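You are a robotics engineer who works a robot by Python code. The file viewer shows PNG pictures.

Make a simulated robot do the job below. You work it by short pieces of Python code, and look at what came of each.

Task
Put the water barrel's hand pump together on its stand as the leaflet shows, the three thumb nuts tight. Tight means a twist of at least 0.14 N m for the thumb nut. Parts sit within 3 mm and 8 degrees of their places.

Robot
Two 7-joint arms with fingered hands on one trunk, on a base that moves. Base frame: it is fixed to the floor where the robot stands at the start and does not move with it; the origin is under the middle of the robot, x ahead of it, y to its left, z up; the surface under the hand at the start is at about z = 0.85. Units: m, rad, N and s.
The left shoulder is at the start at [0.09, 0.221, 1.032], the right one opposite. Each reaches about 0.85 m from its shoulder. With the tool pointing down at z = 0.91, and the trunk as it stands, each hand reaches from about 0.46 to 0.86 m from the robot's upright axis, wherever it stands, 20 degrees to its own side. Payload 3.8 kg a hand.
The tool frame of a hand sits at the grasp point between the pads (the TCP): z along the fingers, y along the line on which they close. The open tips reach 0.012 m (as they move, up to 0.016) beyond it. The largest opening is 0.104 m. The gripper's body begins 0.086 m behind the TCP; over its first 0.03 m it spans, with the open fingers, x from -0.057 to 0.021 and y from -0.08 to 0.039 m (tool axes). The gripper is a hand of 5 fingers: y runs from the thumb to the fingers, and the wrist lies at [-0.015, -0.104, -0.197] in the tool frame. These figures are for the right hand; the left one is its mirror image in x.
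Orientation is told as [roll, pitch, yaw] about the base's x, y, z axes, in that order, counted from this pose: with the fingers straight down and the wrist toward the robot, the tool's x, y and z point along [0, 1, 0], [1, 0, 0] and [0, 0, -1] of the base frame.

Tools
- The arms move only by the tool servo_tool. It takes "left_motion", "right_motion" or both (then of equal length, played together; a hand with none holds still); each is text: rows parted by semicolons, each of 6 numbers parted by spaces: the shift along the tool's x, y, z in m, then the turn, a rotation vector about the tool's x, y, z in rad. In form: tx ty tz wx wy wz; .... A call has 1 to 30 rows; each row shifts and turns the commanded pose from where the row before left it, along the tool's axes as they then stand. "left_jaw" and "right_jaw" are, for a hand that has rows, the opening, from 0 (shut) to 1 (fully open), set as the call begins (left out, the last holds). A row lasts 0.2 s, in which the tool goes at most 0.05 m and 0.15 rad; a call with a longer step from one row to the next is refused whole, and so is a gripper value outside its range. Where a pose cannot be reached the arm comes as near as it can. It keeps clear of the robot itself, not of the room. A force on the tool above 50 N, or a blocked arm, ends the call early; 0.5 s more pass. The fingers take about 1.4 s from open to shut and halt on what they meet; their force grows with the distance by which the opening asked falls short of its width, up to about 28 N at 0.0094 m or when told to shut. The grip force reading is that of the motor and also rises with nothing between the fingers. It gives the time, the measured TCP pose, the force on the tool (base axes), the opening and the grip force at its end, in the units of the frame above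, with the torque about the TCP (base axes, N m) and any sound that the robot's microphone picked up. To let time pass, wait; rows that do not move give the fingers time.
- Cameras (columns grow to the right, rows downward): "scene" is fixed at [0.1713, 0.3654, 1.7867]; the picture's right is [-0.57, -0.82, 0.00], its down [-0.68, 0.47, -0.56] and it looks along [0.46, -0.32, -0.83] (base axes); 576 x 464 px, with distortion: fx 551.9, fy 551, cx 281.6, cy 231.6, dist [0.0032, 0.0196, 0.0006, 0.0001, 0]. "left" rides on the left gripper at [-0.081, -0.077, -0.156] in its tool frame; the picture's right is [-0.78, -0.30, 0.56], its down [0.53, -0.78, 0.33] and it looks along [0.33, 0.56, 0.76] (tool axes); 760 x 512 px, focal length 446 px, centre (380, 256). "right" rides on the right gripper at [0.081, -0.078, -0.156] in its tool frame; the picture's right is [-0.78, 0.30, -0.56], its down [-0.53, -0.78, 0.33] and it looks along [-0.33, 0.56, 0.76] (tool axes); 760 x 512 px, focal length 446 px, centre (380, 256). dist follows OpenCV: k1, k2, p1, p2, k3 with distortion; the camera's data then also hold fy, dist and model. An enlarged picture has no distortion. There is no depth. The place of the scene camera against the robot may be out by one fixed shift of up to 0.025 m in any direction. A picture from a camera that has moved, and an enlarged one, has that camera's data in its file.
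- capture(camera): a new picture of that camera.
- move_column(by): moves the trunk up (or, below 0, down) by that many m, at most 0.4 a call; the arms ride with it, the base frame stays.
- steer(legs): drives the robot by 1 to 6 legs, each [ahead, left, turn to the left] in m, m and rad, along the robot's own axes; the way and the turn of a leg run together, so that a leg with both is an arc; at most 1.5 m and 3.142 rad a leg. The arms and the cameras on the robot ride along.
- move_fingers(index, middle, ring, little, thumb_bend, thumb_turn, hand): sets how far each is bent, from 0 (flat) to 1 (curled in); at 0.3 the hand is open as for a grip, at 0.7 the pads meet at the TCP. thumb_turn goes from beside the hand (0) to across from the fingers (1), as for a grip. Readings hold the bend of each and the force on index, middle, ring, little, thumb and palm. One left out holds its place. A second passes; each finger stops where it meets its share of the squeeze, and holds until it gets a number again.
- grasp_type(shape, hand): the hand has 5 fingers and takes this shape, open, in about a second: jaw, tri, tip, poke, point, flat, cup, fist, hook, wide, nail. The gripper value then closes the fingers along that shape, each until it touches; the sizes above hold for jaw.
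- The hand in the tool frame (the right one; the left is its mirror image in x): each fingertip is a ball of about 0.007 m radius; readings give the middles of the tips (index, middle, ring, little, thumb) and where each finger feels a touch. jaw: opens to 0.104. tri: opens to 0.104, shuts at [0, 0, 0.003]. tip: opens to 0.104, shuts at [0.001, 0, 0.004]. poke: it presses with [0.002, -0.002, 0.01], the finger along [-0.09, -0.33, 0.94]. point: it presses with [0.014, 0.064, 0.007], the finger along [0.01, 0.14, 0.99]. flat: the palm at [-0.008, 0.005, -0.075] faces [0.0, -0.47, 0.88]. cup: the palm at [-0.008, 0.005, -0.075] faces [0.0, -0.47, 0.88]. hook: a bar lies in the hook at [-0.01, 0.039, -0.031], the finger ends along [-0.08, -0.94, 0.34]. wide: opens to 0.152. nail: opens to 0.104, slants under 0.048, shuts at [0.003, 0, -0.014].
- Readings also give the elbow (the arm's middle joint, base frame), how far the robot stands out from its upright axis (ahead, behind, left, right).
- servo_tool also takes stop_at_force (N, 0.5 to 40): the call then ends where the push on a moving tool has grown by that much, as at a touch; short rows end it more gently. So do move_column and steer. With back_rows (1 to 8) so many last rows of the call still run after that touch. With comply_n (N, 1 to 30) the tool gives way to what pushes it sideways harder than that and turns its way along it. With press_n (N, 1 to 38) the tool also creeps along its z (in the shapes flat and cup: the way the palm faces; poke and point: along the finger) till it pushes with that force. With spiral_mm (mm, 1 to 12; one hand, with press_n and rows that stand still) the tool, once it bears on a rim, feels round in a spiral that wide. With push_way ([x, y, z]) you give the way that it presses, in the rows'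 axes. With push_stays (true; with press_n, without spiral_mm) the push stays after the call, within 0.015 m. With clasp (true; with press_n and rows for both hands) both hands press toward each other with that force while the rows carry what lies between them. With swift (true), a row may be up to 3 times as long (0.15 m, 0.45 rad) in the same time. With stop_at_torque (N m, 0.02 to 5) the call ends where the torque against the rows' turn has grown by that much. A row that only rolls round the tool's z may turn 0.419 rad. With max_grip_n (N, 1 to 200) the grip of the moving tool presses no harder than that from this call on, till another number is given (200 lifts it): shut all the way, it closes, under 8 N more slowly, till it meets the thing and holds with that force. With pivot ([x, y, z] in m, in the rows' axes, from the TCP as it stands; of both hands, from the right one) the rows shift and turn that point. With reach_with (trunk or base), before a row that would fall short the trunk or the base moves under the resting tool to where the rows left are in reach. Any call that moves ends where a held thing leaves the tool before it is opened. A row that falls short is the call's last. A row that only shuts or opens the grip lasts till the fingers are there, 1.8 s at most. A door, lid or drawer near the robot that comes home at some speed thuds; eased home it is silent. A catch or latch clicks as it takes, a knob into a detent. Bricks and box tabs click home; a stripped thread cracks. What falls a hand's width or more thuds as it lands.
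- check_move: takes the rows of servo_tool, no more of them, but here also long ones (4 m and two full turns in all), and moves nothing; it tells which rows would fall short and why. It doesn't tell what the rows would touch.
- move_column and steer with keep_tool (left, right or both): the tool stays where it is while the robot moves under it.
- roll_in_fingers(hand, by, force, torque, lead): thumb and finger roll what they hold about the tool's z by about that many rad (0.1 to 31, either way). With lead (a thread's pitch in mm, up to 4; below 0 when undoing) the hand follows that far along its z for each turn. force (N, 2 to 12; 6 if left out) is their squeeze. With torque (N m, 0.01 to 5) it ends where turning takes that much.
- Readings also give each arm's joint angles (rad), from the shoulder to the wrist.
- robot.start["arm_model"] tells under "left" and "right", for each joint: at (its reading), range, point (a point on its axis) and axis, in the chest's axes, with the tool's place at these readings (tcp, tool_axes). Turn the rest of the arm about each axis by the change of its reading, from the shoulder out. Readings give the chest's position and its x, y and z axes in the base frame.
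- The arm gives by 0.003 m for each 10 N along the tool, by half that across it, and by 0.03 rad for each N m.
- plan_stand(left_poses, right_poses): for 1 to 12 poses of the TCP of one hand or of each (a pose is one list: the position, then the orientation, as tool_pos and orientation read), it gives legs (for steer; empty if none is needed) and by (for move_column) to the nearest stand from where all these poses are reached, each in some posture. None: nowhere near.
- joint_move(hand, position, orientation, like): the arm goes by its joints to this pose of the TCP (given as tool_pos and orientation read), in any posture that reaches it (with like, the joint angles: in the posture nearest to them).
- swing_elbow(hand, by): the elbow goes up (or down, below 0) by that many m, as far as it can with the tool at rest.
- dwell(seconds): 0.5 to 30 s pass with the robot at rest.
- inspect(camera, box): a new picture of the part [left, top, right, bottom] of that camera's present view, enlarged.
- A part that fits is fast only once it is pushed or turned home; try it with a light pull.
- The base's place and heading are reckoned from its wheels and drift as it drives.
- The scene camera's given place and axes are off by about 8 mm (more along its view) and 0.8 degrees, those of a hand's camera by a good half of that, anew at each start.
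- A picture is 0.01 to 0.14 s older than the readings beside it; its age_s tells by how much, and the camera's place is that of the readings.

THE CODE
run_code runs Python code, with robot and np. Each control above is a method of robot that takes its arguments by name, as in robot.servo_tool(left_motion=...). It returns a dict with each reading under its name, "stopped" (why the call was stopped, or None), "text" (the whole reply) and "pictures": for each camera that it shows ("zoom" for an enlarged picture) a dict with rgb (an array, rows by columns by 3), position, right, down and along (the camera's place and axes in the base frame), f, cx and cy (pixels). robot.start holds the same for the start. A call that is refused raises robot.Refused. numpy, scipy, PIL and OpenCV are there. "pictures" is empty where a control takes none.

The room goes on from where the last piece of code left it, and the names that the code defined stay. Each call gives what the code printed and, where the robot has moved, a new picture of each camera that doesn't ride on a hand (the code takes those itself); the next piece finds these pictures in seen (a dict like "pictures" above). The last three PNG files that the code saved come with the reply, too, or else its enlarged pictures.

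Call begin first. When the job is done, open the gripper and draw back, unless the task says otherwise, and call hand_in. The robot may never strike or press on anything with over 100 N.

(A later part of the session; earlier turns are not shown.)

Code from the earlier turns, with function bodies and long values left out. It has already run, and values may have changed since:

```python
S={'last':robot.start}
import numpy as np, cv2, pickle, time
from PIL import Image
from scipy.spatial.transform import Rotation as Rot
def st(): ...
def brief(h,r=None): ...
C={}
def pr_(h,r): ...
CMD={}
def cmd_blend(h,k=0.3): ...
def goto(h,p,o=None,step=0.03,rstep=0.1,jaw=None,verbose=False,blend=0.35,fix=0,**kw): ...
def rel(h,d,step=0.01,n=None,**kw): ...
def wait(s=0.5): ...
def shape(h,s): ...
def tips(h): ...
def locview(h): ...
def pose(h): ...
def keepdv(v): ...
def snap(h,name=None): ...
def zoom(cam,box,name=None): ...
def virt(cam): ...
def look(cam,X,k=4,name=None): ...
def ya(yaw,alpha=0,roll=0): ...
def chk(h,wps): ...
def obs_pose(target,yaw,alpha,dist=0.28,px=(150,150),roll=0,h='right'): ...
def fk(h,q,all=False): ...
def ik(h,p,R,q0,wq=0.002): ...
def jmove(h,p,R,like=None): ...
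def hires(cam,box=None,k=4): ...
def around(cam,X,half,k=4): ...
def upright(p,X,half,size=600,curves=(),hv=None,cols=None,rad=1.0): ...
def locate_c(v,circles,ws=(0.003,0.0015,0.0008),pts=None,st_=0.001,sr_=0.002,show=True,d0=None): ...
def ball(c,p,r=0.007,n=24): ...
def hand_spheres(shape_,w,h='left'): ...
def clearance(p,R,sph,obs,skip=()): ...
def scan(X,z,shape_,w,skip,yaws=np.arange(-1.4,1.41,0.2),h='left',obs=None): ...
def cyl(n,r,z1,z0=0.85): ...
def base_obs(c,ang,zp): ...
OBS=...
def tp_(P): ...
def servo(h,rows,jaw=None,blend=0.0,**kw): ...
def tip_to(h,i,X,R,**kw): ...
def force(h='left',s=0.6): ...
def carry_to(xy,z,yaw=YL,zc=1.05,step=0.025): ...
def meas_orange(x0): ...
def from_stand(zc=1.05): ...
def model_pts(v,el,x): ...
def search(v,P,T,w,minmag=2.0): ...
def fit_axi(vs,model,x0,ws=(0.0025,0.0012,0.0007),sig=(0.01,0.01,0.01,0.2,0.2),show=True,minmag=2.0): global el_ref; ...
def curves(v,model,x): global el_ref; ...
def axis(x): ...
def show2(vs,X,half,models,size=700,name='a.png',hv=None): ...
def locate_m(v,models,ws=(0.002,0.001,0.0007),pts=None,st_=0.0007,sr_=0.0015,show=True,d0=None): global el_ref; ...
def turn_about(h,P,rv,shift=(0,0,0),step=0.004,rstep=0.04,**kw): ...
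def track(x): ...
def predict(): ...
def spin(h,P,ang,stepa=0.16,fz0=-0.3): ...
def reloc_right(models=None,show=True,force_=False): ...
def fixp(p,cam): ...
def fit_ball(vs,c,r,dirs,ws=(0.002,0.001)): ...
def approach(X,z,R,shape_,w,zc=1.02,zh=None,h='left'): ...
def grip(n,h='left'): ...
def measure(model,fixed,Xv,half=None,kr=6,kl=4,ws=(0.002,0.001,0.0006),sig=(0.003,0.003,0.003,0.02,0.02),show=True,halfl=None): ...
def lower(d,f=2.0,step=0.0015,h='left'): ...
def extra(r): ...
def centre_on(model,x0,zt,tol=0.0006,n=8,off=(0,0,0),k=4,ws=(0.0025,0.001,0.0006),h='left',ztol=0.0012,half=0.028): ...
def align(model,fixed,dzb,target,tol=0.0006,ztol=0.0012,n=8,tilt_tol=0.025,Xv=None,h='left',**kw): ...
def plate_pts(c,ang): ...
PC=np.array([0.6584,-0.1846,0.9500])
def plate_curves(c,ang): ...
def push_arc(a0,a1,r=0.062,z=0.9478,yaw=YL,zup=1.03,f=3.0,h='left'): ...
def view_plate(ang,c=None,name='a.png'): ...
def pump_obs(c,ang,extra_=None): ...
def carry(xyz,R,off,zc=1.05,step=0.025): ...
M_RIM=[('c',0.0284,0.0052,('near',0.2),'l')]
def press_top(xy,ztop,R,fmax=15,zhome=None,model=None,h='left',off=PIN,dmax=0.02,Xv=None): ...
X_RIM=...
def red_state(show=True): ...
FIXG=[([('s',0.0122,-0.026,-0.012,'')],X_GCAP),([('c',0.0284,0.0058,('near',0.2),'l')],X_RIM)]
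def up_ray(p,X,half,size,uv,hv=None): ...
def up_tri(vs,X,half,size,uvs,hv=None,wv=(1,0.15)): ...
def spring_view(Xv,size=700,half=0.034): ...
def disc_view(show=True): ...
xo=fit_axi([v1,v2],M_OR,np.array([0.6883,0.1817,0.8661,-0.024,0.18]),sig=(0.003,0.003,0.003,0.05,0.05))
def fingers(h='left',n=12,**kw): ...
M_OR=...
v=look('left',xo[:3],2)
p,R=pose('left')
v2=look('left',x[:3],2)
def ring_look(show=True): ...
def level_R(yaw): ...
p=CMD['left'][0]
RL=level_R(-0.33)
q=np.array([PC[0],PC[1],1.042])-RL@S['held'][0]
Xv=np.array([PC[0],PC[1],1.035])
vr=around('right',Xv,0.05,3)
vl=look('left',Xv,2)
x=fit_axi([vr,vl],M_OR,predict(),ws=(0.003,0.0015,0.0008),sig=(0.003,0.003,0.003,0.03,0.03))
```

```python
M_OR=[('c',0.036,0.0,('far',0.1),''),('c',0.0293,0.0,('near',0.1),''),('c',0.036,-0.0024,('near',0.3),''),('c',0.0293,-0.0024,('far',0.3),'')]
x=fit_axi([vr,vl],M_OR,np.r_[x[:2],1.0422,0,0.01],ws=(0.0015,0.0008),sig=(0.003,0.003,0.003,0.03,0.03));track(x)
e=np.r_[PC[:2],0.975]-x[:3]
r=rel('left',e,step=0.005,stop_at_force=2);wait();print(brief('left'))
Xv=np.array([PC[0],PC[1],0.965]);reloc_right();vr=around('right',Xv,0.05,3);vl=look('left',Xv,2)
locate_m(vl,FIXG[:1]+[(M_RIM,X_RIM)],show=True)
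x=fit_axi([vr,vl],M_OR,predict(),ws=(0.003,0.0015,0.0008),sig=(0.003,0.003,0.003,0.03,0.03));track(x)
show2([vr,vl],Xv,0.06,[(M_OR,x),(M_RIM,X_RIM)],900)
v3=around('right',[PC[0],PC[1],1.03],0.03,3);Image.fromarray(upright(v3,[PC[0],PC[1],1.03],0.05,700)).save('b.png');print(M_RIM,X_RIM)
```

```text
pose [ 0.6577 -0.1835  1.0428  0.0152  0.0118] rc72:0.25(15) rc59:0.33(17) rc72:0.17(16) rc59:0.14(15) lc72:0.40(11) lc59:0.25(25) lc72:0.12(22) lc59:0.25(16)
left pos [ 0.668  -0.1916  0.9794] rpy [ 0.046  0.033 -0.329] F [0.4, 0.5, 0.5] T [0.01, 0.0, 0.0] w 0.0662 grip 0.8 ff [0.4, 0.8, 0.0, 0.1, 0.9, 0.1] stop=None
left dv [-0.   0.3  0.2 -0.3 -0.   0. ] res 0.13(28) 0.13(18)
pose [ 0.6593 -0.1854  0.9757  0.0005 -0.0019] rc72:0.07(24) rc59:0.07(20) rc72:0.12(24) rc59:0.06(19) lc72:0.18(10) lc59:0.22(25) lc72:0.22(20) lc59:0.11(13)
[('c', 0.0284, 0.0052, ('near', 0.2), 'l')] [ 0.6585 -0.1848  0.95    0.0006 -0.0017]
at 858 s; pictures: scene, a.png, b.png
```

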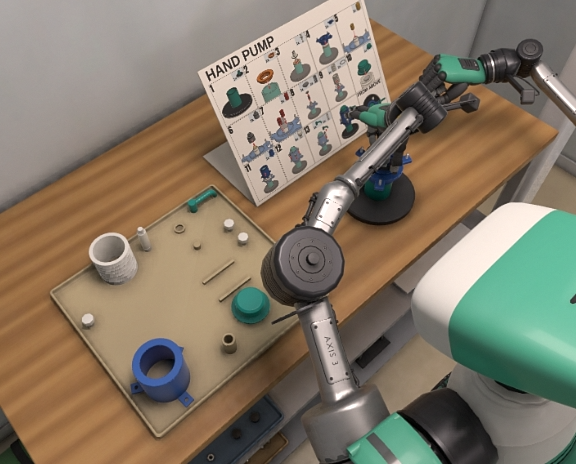

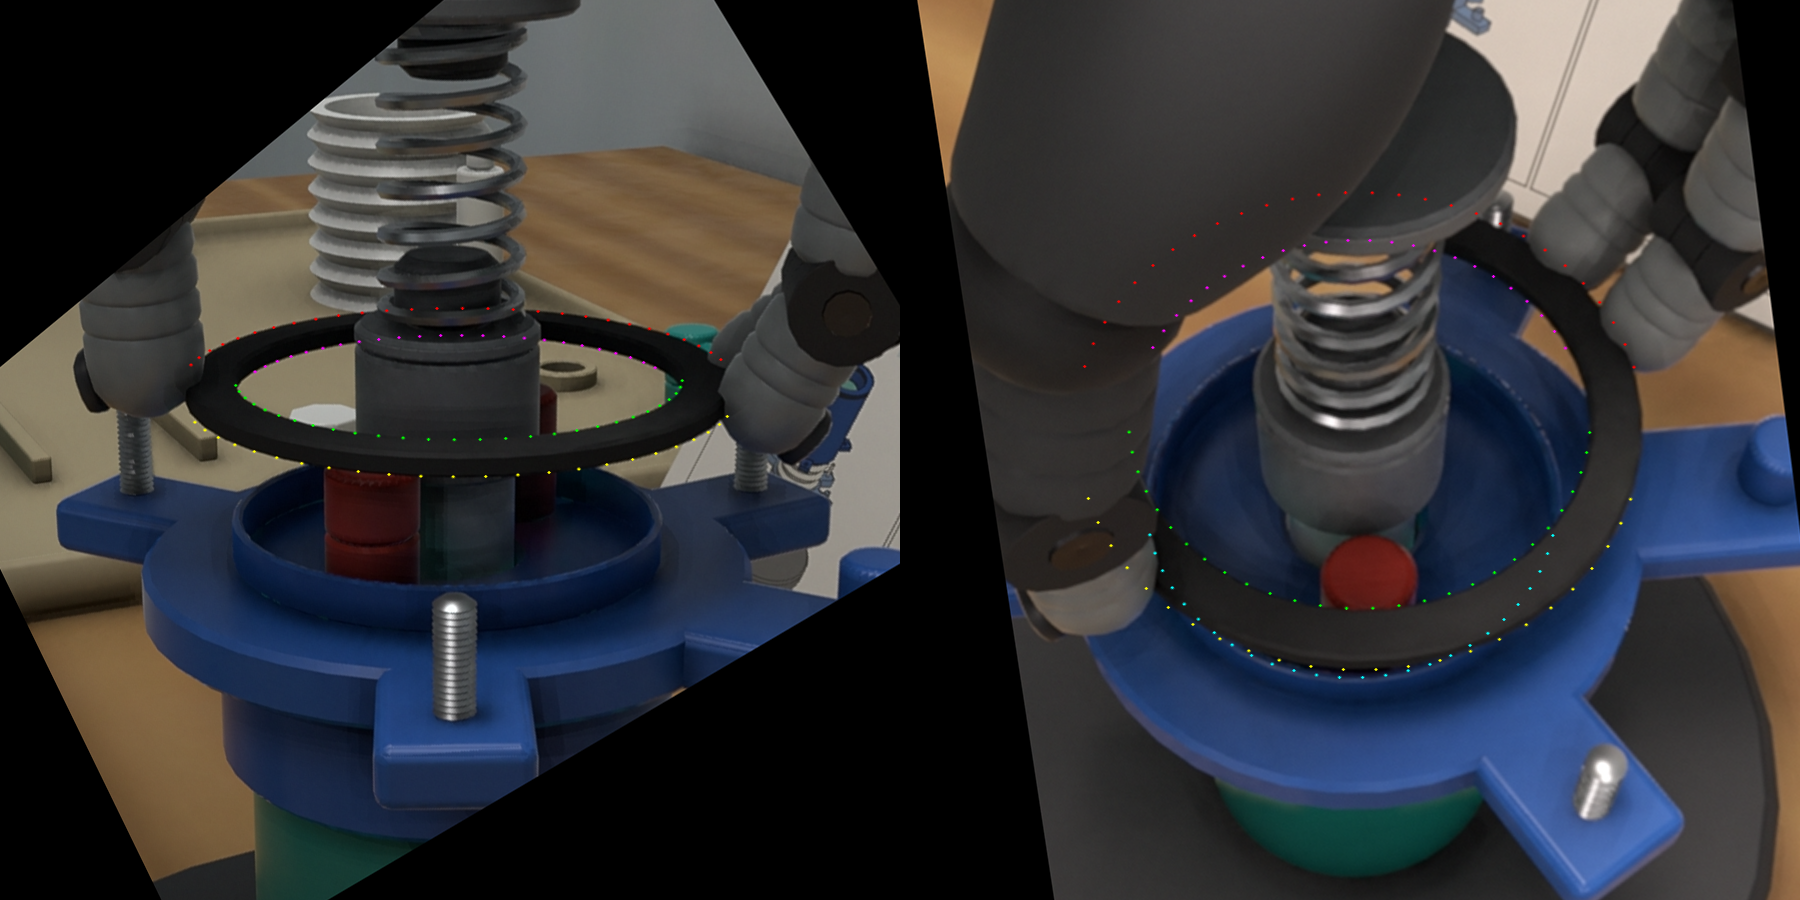

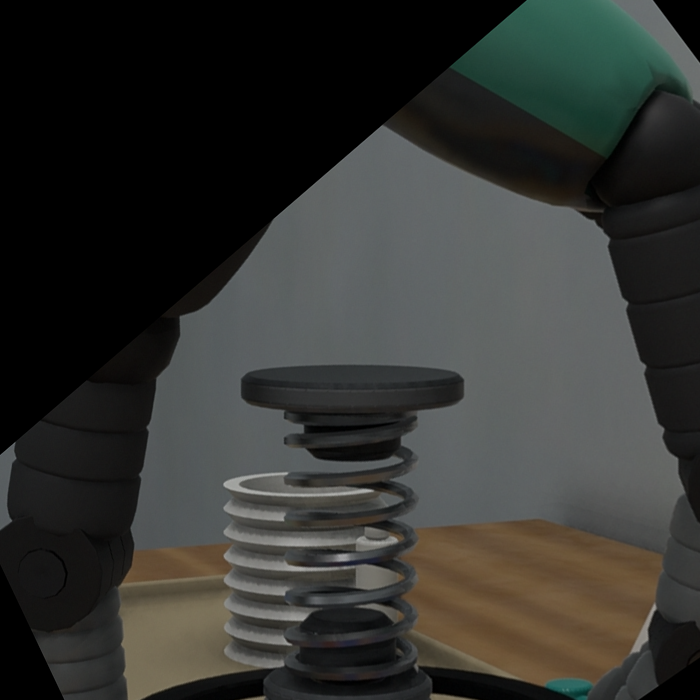

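```python
def ring_meas(Xv=np.array([PC[0],PC[1],0.958]),pic=True):
    reloc_right(show=False);vr=around('right',Xv,0.04,3);vl=look('left',Xv,2)
    locate_m(vl,FIXG[:1],show=False)
    x=fit_axi([vr,vl],M_OR,predict(),ws=(0.002,0.001,0.0007),sig=(0.003,0.003,0.003,0.02,0.02),show=False);track(x)
    print('ring - rim mm',np.round((x[:3]-X_RIM[:3])*1000,1),'tilt',np.round(x[3:],3),st()['left_finger forces'])
    if pic:
        show2([vr,vl],Xv,0.055,[(M_OR,x)],900)
        v3=around('right',[PC[0],PC[1],1.03],0.03,3);Image.fromarray(upright(v3,[PC[0],PC[1],1.02],0.04,600)).save('b.png')
    return x
e=np.r_[X_RIM[:2],0.9625]-x[:3]
r=rel('left',e,step=0.003,stop_at_force=1.5);wait();x=ring_meas()
```

```text
ring - rim mm [-0.8  1.3 11.5] tilt [-0.002 -0.002] [0.5, 0.7, 0.1, 0.1, 0.9, 0.0]
at 860 s; pictures: scene, a.png, b.png
```

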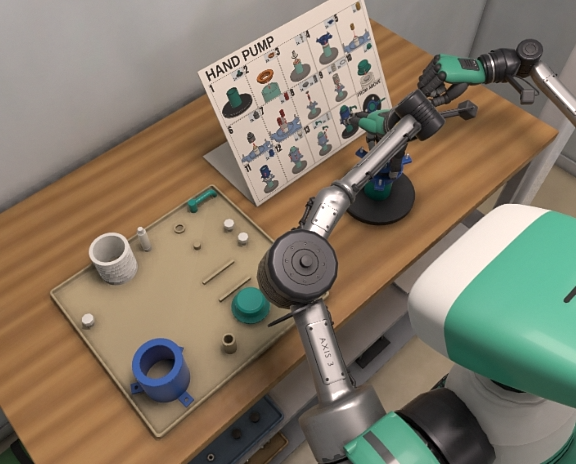

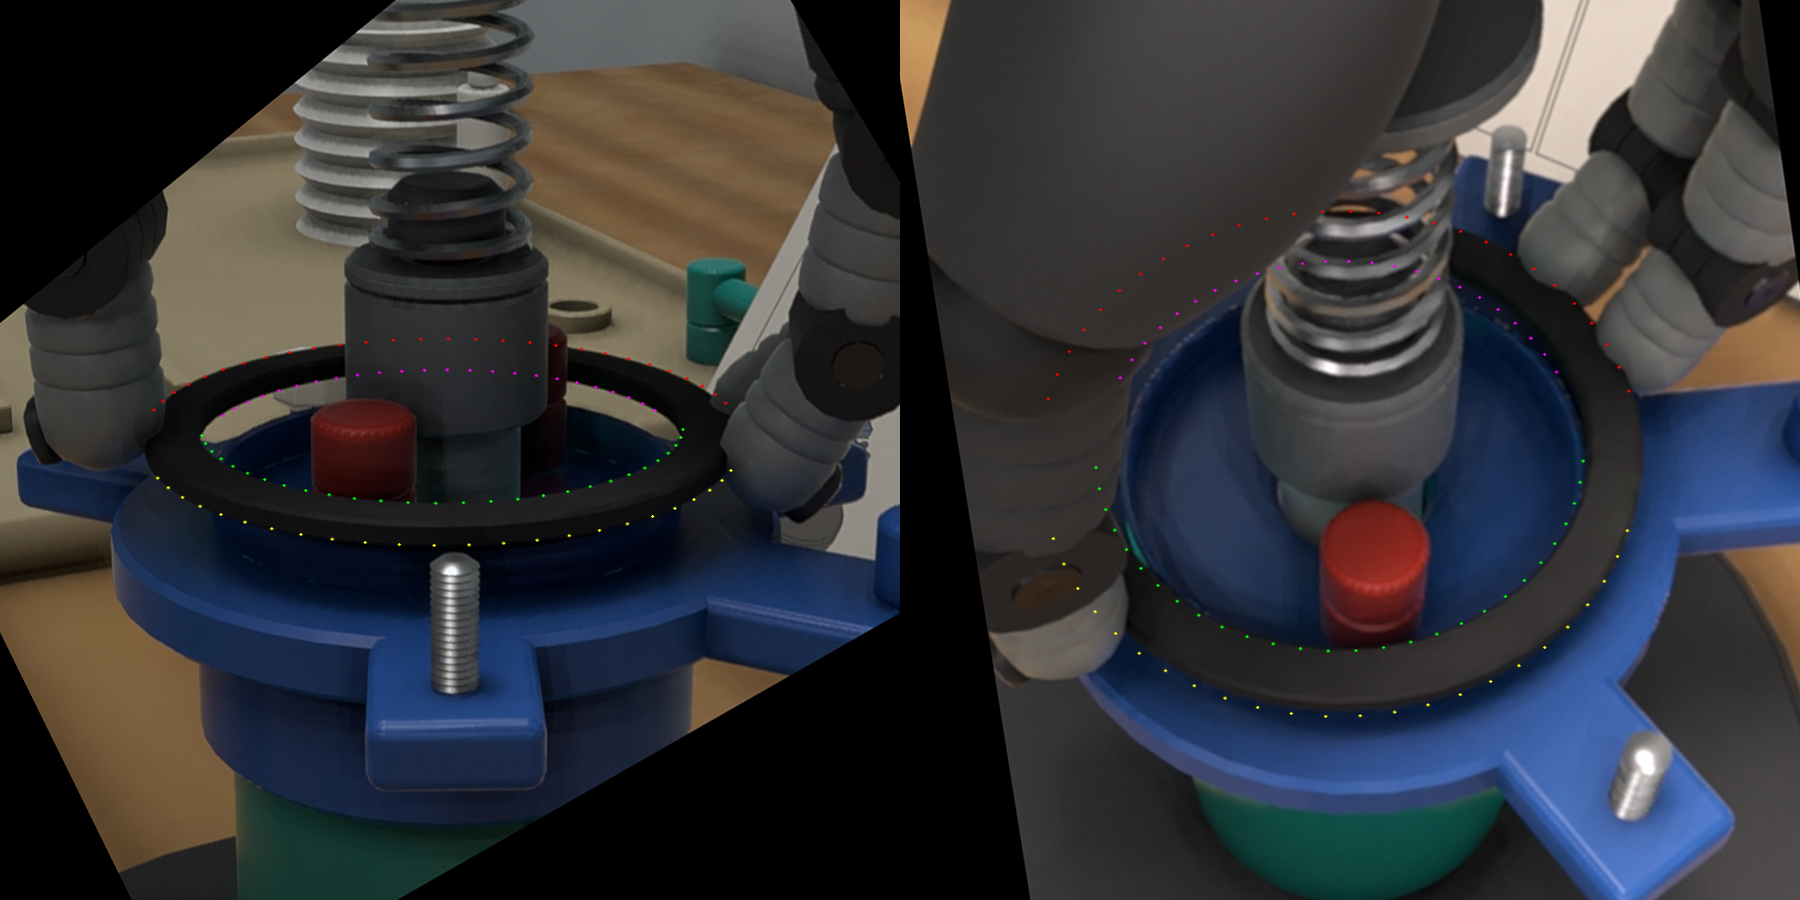

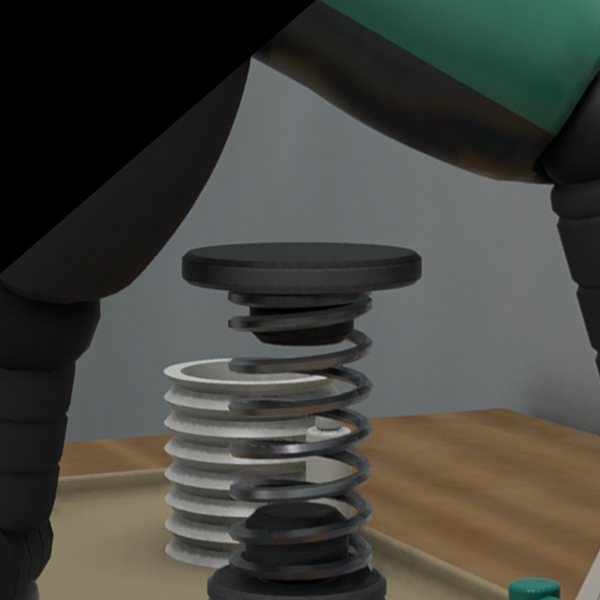

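```python
G=[]
for it in range(7):
    e=np.r_[X_RIM[:2],0.9602]-x[:3]
    if np.linalg.norm(e[:2])<0.0005: break
    G.append(CMD['left'][0]+e);w=0.7**np.arange(len(G))[::-1];g=(np.array(G)*w[:,None]).sum(0)/w.sum()
    d=g-CMD['left'][0];m=np.linalg.norm(d)
    if m<0.0008: d=d+e/np.linalg.norm(e)*(0.0008-m)
    rel('left',d,step=0.003);wait();x=ring_meas(pic=False)
x=ring_meas()
```

```text
ring - rim mm [ 0.6 -0.7  9.9] tilt [-0.001 -0.001] [0.5, 0.7, 0.1, 0.1, 0.9, 0.0]
ring - rim mm [ 0.4 -0.6 10.2] tilt [-0.002 -0.002] [0.6, 0.8, 0.0, 0.0, 0.9, 0.0]
ring - rim mm [-0.3  0.4 10.1] tilt [-0.001 -0.001] [0.5, 0.7, 0.0, 0.0, 0.9, 0.0]
ring - rim mm [-0.3  0.4 10.1] tilt [-0.001 -0.001] [0.5, 0.7, 0.0, 0.0, 0.9, 0.0]
at 862 s; pictures: scene, a.png, b.png
```

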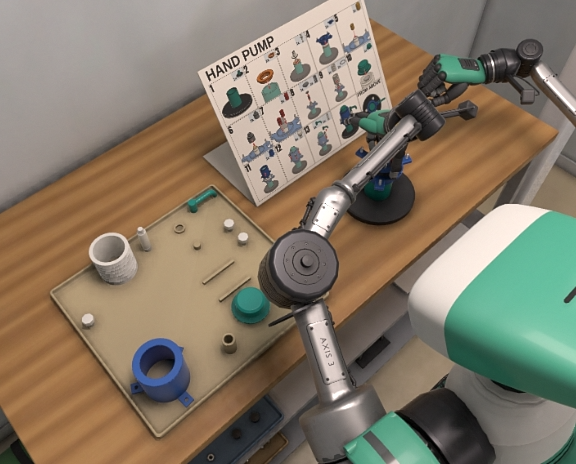

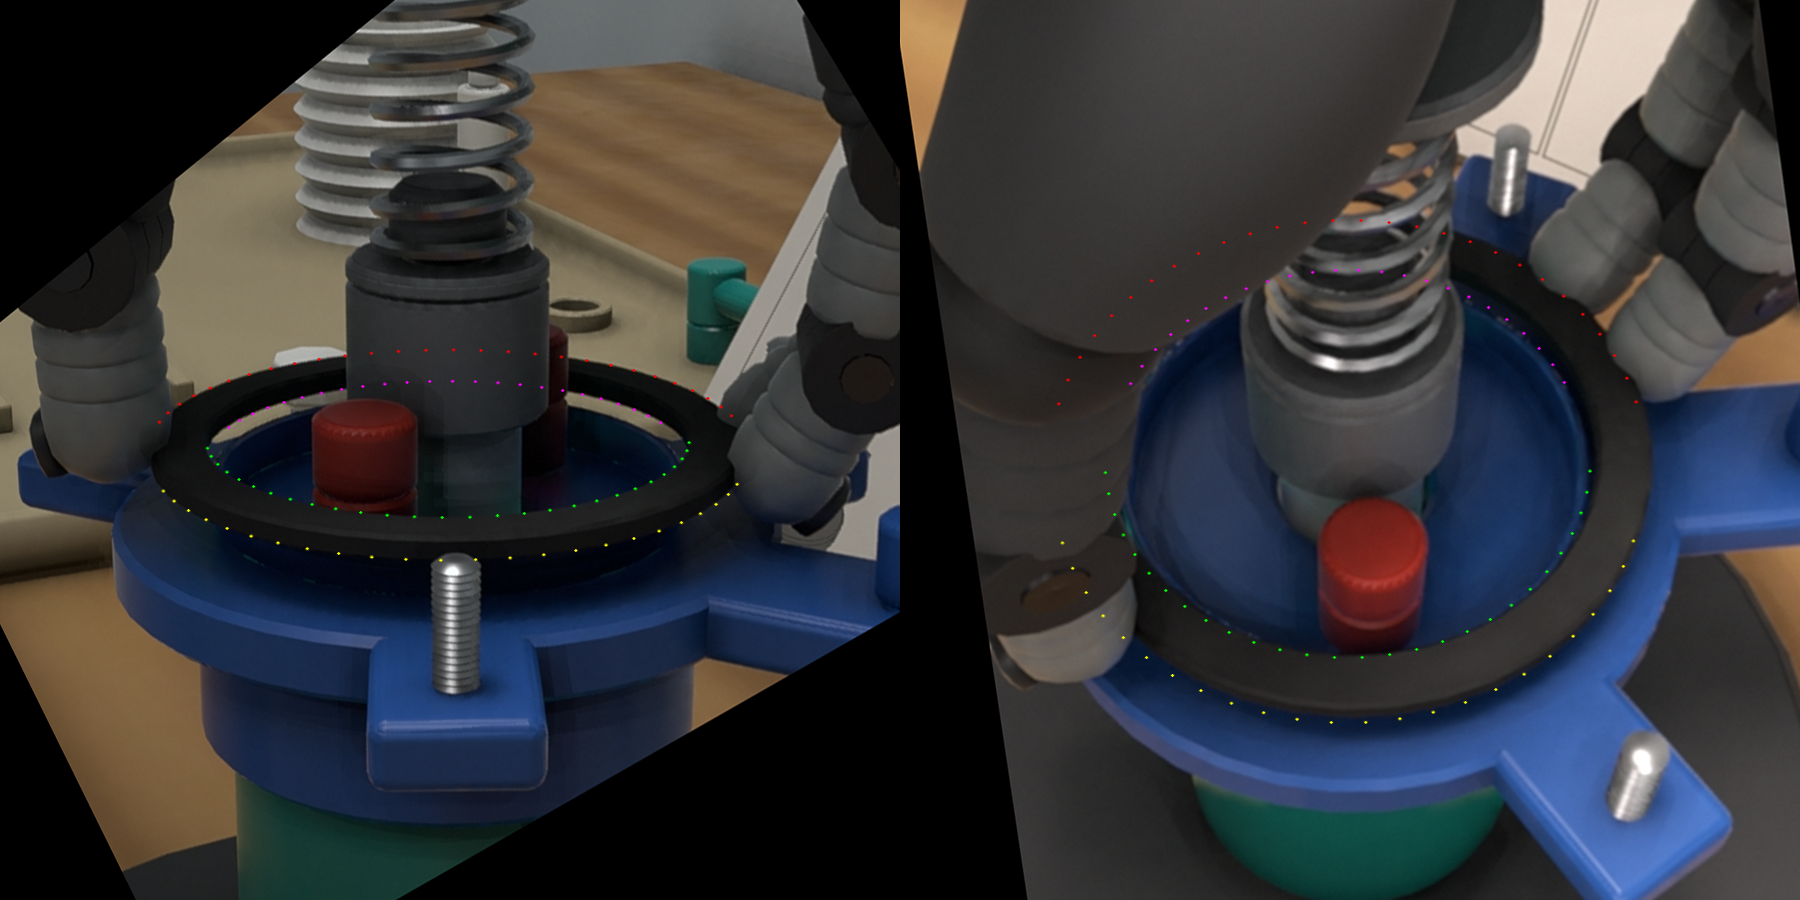

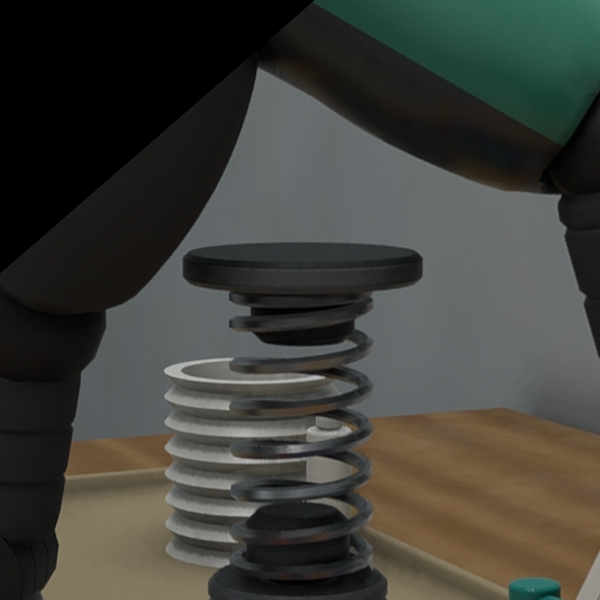

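```python
turn_about('left',x[:3],np.array([-0.324,-0.946,0])*0.035,[0,0,-0.0018],step=0.001,rstep=0.015);print(force());x=ring_meas()
```

```text
[ 0.13 -0.09 -0.03]
ring - rim mm [-0.6  0.4  9.1] tilt [-0.011 -0.031] [0.4, 0.6, 0.0, 0.0, 0.9, 0.1]
at 864 s; pictures: scene, a.png, b.png
```

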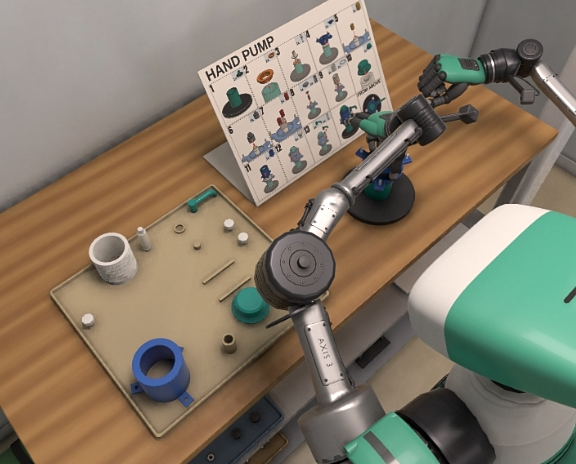

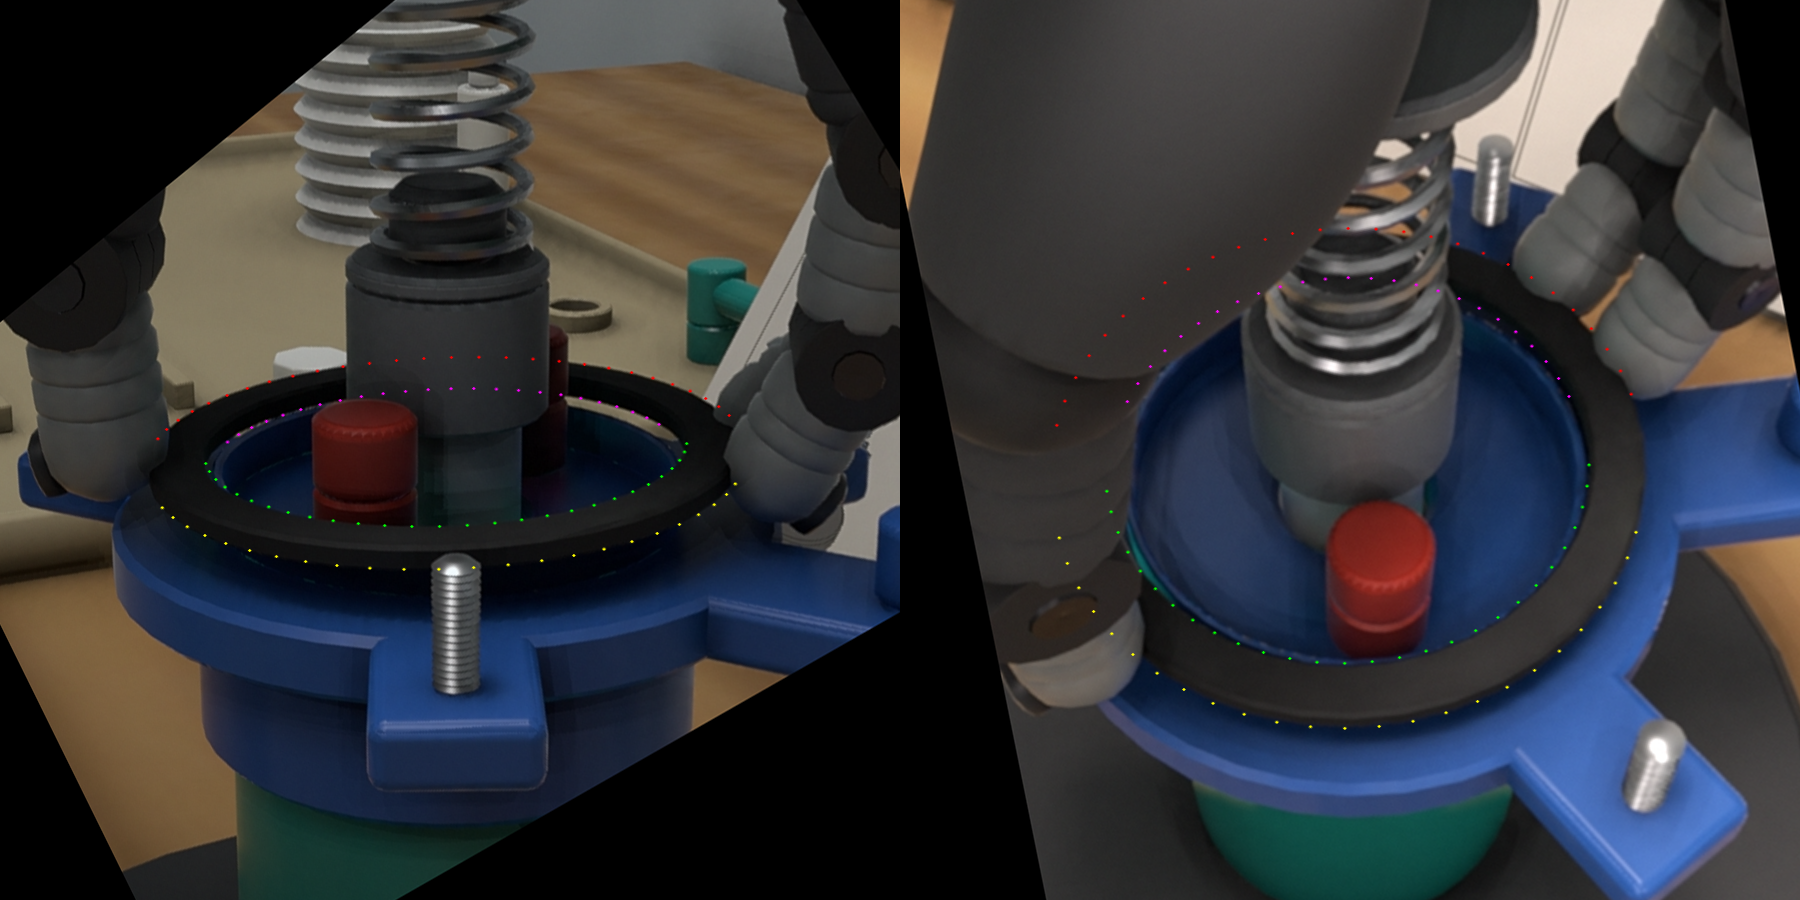

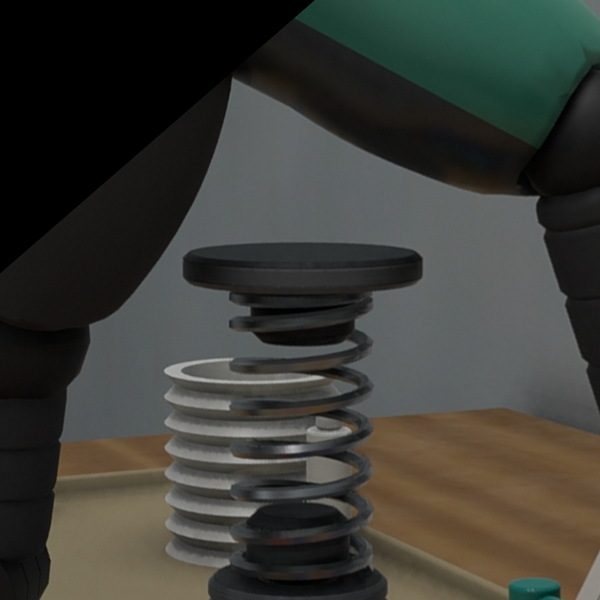

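```python
rel('left',[0.0002,-0.0002,-0.0012],step=0.001);print(force());x=ring_meas(pic=False)
if np.linalg.norm((x[:3]-X_RIM[:3])[:2])<0.0011:
    fingers(index=0.46,middle=0.46,thumb_bend=0.36,n=3);wait(1.0)
    S['held']=(pose('left')[1].T@(np.r_[X_RIM[:2],0.9526]-pose('left')[0]),pose('left')[1].T@np.array([0,0,1.]))
x=ring_meas()
```

```text
[ 0.01 -0.1  -0.01]
ring - rim mm [-0.2  0.1  8.5] tilt [-0.012 -0.03 ] [0.4, 0.8, 0.1, 0.0, 0.9, 0.0]
[0.46, 0.46, 0.0, 0.0, 0.34, 0.97] w 0.0826 ff [0.0, 0.0, 0.1, 0.0, 0.0, 0.0] [[-5.9, 38.2, 4.1], [10.8, 37.7, 4.1], [32.3, 96.8, -23.9], [53.0, 75.6, -36.1], [-0.7, -59.7, 1.5]]
ring - rim mm [ 1.2 -0.2  3.5] tilt [ 0.008 -0.016] [0.0, 0.1, 0.1, 0.0, 0.1, 0.0]
at 869 s; pictures: scene, a.png, b.png
```

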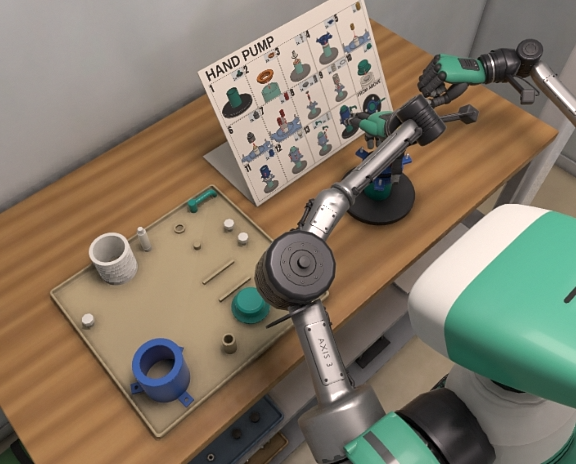

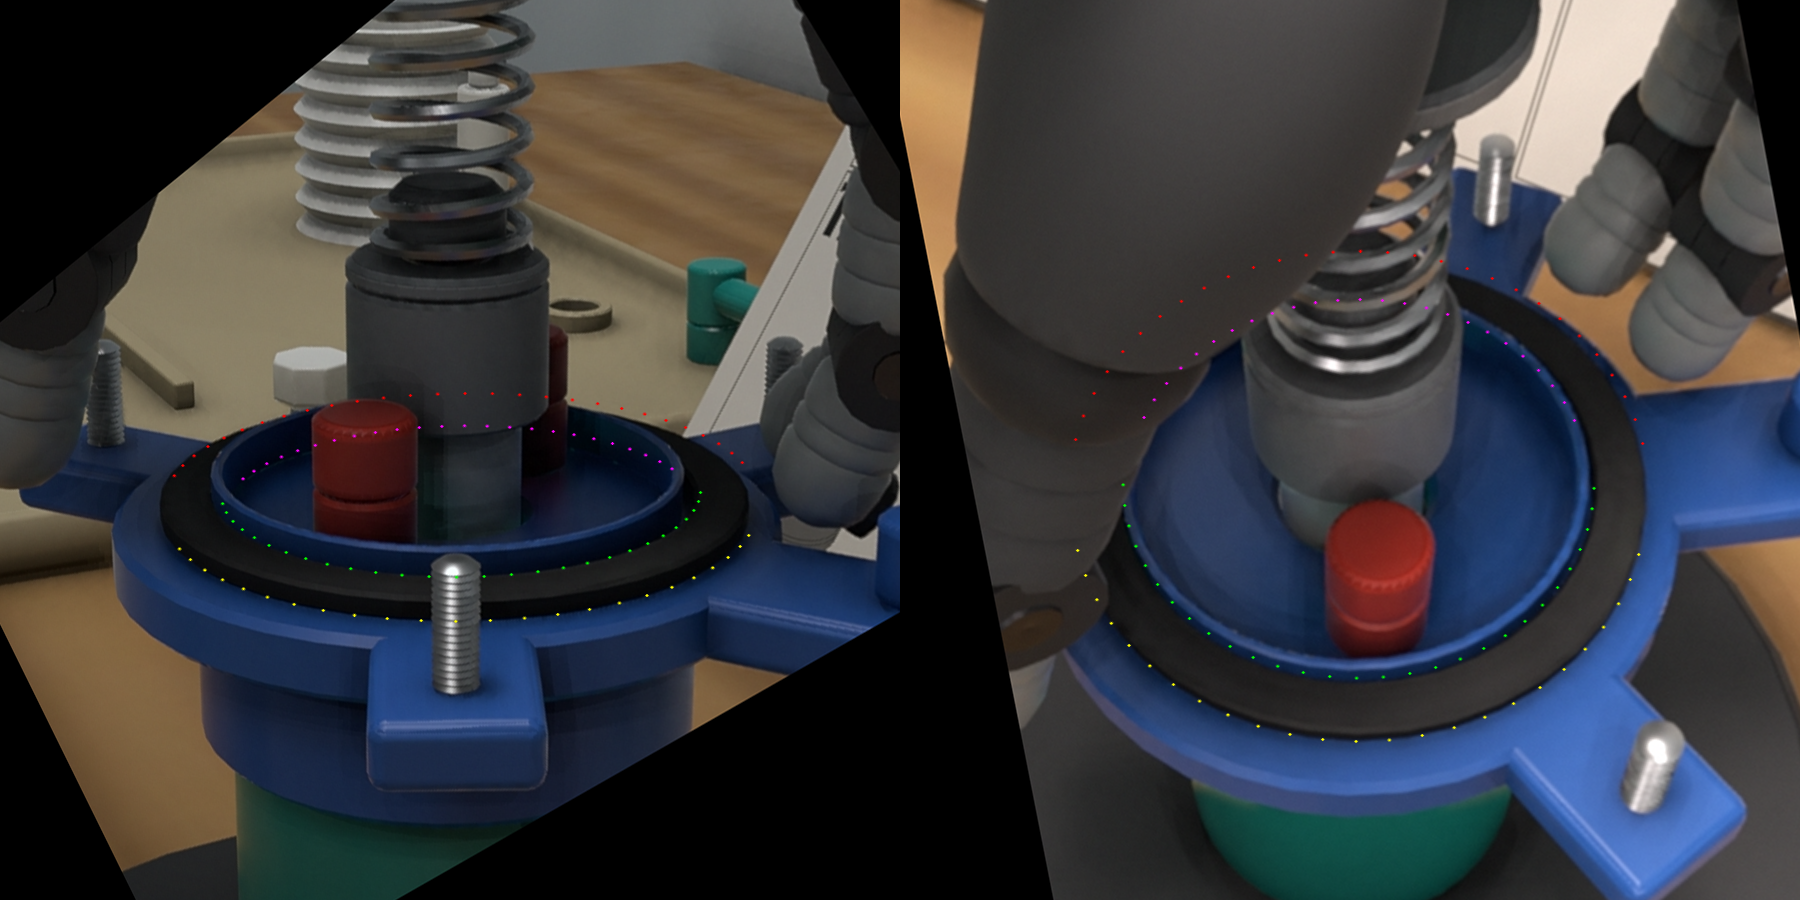

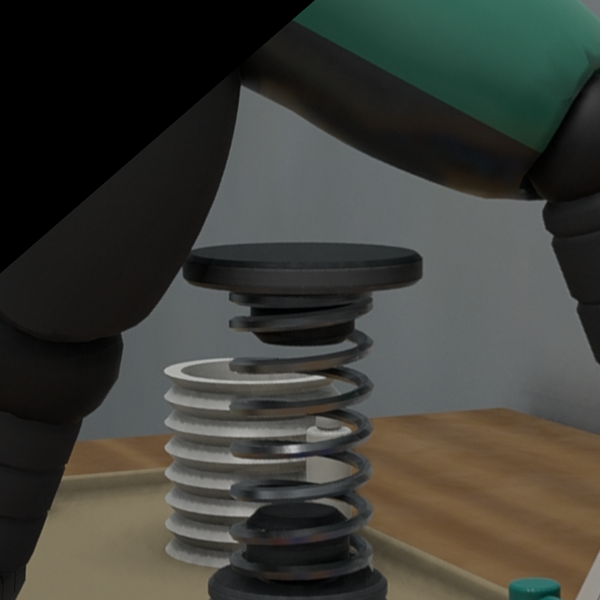

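```python
rel('left',[-0.002,0.0007,0.006],step=0.002)
rel('left',[0,0,0.03],step=0.006)
p=CMD['left'][0];goto('left',[p[0],p[1],1.07],step=0.015);wait()
Xv=np.array([PC[0],PC[1],0.975]);reloc_right();vr=around('right',Xv,0.05,3);vl=look('left',Xv,3)
M_OR1=[('c',0.036,0.0,('far',0.1),'l'),('c',0.036,-0.0022,('near',0.3),'')]
X_OR=fit_axi([vr,vl],M_OR1,np.r_[X_RIM[:2],0.9526,0,0],ws=(0.0015,0.0007),sig=(0.003,0.003,0.003,0.02,0.02))
show2([vr,vl],Xv,0.065,[(M_OR1,X_OR)],800)
OBS.pop('oring')
XB=C['bell_o'][:3]
scan(XB,0.905,'tri',0.085,('bellows',),yaws=np.arange(-1.6,1.61,0.2))
scan(XB,0.915,'jaw',0.085,('bellows',),yaws=np.arange(-1.6,1.61,0.2))
```

```text
pose [ 0.6604 -0.1843  0.9525 -0.003  -0.0155] rc72:0.06(18) lc72:0.06(17) lc72:0.09(25)
yaw -1.6 riser -1 rim 36 nutC 75 | yaw -1.4 riser 2 rim 34 nutC 67 | yaw -1.2 riser -1 rim 30 nutC 61 | yaw -1.0 riser 5 rim 28 nutC 57 | yaw -0.8 riser 14 rim 28 nutC 56 | yaw -0.6 riser 23 rim 28 nutC 59 | yaw -0.4 rim 28 riser 34 nutC 64 | yaw -0.2 rim 29 riser 44 nutC 72 | yaw -0.0 rim 29 riser 53 nutC 80 | yaw 0.2 rim 30 riser 61 nutC 90 | yaw 0.4 rim 29 riser 59 nutC 94 | yaw 0.6 rim 28 riser 49 nutC 92 | yaw 0.8 rim 28 riser 39 nutC 90 | yaw 1.0 rim 28 riser 28 nutC 87 | yaw 1.2 riser 17 rim 28 nutC 83 | yaw 1.4 riser 6 rim 29 nutC 74 | yaw 1.6 riser -4 rim 32 nutC 66 | 
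yaw -1.6 riser -1 rim 43 nutC 79 | yaw -1.4 riser 1 rim 41 nutC 71 | yaw -1.2 riser 0 rim 39 nutC 65 | yaw -1.0 riser 7 rim 38 nutC 62 | yaw -0.8 riser 16 rim 38 nutC 61 | yaw -0.6 riser 26 rim 38 nutC 63 | yaw -0.4 riser 36 rim 38 nutC 68 | yaw -0.2 rim 39 riser 46 nutC 75 | yaw -0.0 rim 39 riser 56 nutC 83 | yaw 0.2 rim 39 riser 65 nutC 93 | yaw 0.4 rim 39 riser 59 nutC 102 | yaw 0.6 rim 38 riser 49 nutC 94 | yaw 0.8 rim 38 riser 40 nutC 82 | yaw 1.0 riser 29 rim 38 nutC 72 | yaw 1.2 riser 18 rim 38 nutC 64 | yaw 1.4 riser 7 rim 39 nutC 59 | yaw 1.6 riser -1 rim 43 nutC 57 |
at 873 s; pictures: scene, a.png
```

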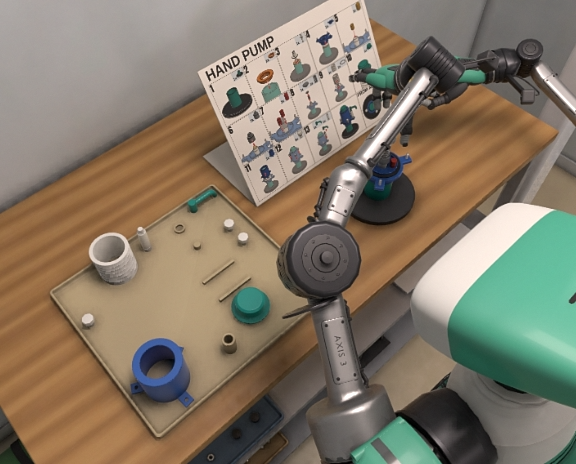

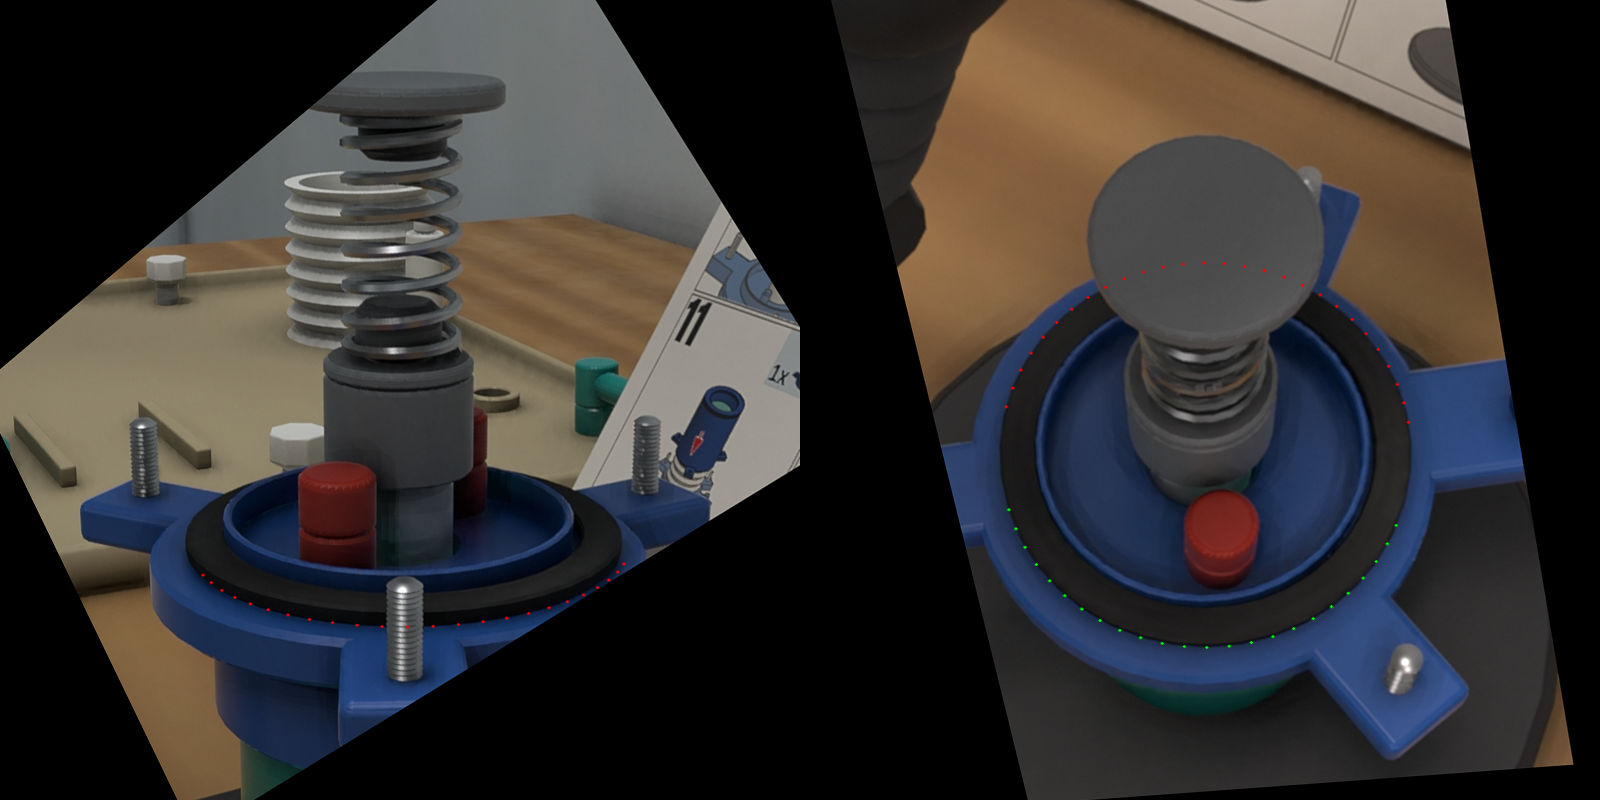

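```python
from_stand(1.08)
servo('left',[np.zeros(6)],max_grip_n=200)
goto('left',[0.72,0.25,1.05],ya(-0.4));shape('left','tri');wait();print(st()['left_bend'])
approach(XB,0.948,ya(-0.4),'tri',0.088,zc=1.02,zh=0.97)
M_BELL=[('c',0.0359,0.0,('far',0.1),''),('c',0.0292,0.0,None,'')]
xb=centre_on(M_BELL,np.r_[XB,0,0],0.946,off=(0,0.0004,0),k=2,half=0.065,tol=0.001)
```

```text
[0.31, 0.3, 0.95, 0.96, 0.32, 0.98]
left pos [0.8012 0.3429 0.9489] rpy [-0.002  0.001 -0.402] F [-0.6, 0.3, 0.5] T [0.01, -0.01, 0.02] w 0.0887 grip 0.1 ff [0.0, 0.0, 0.0, 0.0, 0.0, 0.0] stop=None
pose [ 0.7978  0.3439  0.9295 -0.0001  0.0001] lc72:0.06(28) lc58:0.03(52)
[-2.  -1.  -2.8] [1.5 0.6 0. ] [1.2 0.8 0.5] [-0.5  0.2 -0.3]
at 891 s; pictures: scene, a.png
```

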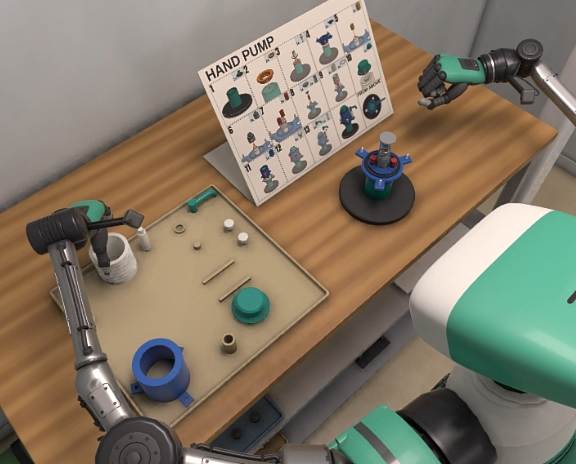

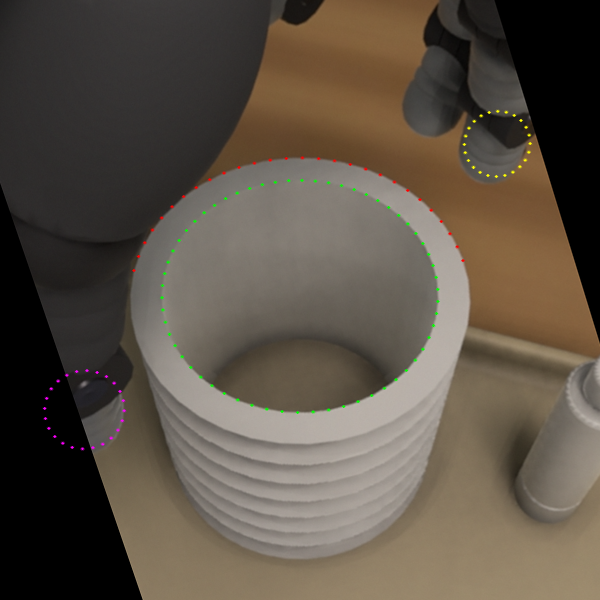

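```python
lower(0.0285,f=2,step=0.004)
xb=centre_on(M_BELL,np.r_[XB,0,0],0.9172,off=(0,0.0004,0),k=2,half=0.065,tol=0.001,n=3)
grip(6)
r=rel('left',[0,0,0.012],step=0.002,stop_at_force=4);wait();print(brief('left'))
p,R=pose('left');v=look('left',p,2);x=fit_axi([v],M_BELL,np.r_[p[:2],p[2]+0.0125,0,0],ws=(0.003,0.0015,0.0008),sig=(0.003,0.003,0.001,0.03,0.03));track(x);print(S['held'])
Image.fromarray(upright(v,p,0.065,800,curves(v,M_BELL,x))).save('a.png')
```

```text
lowered 28.8 mm free F [-0.19 -0.05  0.19] w 0.0887 [0.0, 0.0, 0.0, 0.0, 0.0, 0.1]
pose [ 0.799   0.3455  0.9293 -0.      0.0005] lc72:0.11(16) lc58:0.05(44)
[ 0.6  2.7 -0.4] [-0.8 -3.3  0.7] [ 0.6 -1.2  0.2] 
left pos [0.7995 0.3431 0.9169] rpy [-0.003 -0.001 -0.4  ] F [0.0, 0.8, -0.1] T [-0.01, 0.04, 0.01] w 0.0659 grip 5.6 ff [2.0, 3.1, 0.0, 0.0, 5.0, 0.0] stop=None tips [[-9.3, 37.7, 4.7], [9.5, 35.9, 3.9], [0.4, -42.6, 3.3]] F [0.06, 0.47, 0.32]
left pos [0.8019 0.3412 0.9289] rpy [-0.003 -0.001 -0.4  ] F [0.7, -0.1, 0.0] T [0.0, 0.0, 0.0] w 0.0659 grip 6.4 ff [1.9, 3.1, 0.0, 0.0, 5.0, 0.1] stop=None
pose [ 0.7999  0.3389  0.9411 -0.0052  0.0012] lc72:0.26(6) lc58:0.31(20)
(array([-0.0043,  0.0018, -0.0122]), array([ 0.0022,  0.0001, -1.    ]))
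at 901 s; pictures: scene, a.png
```

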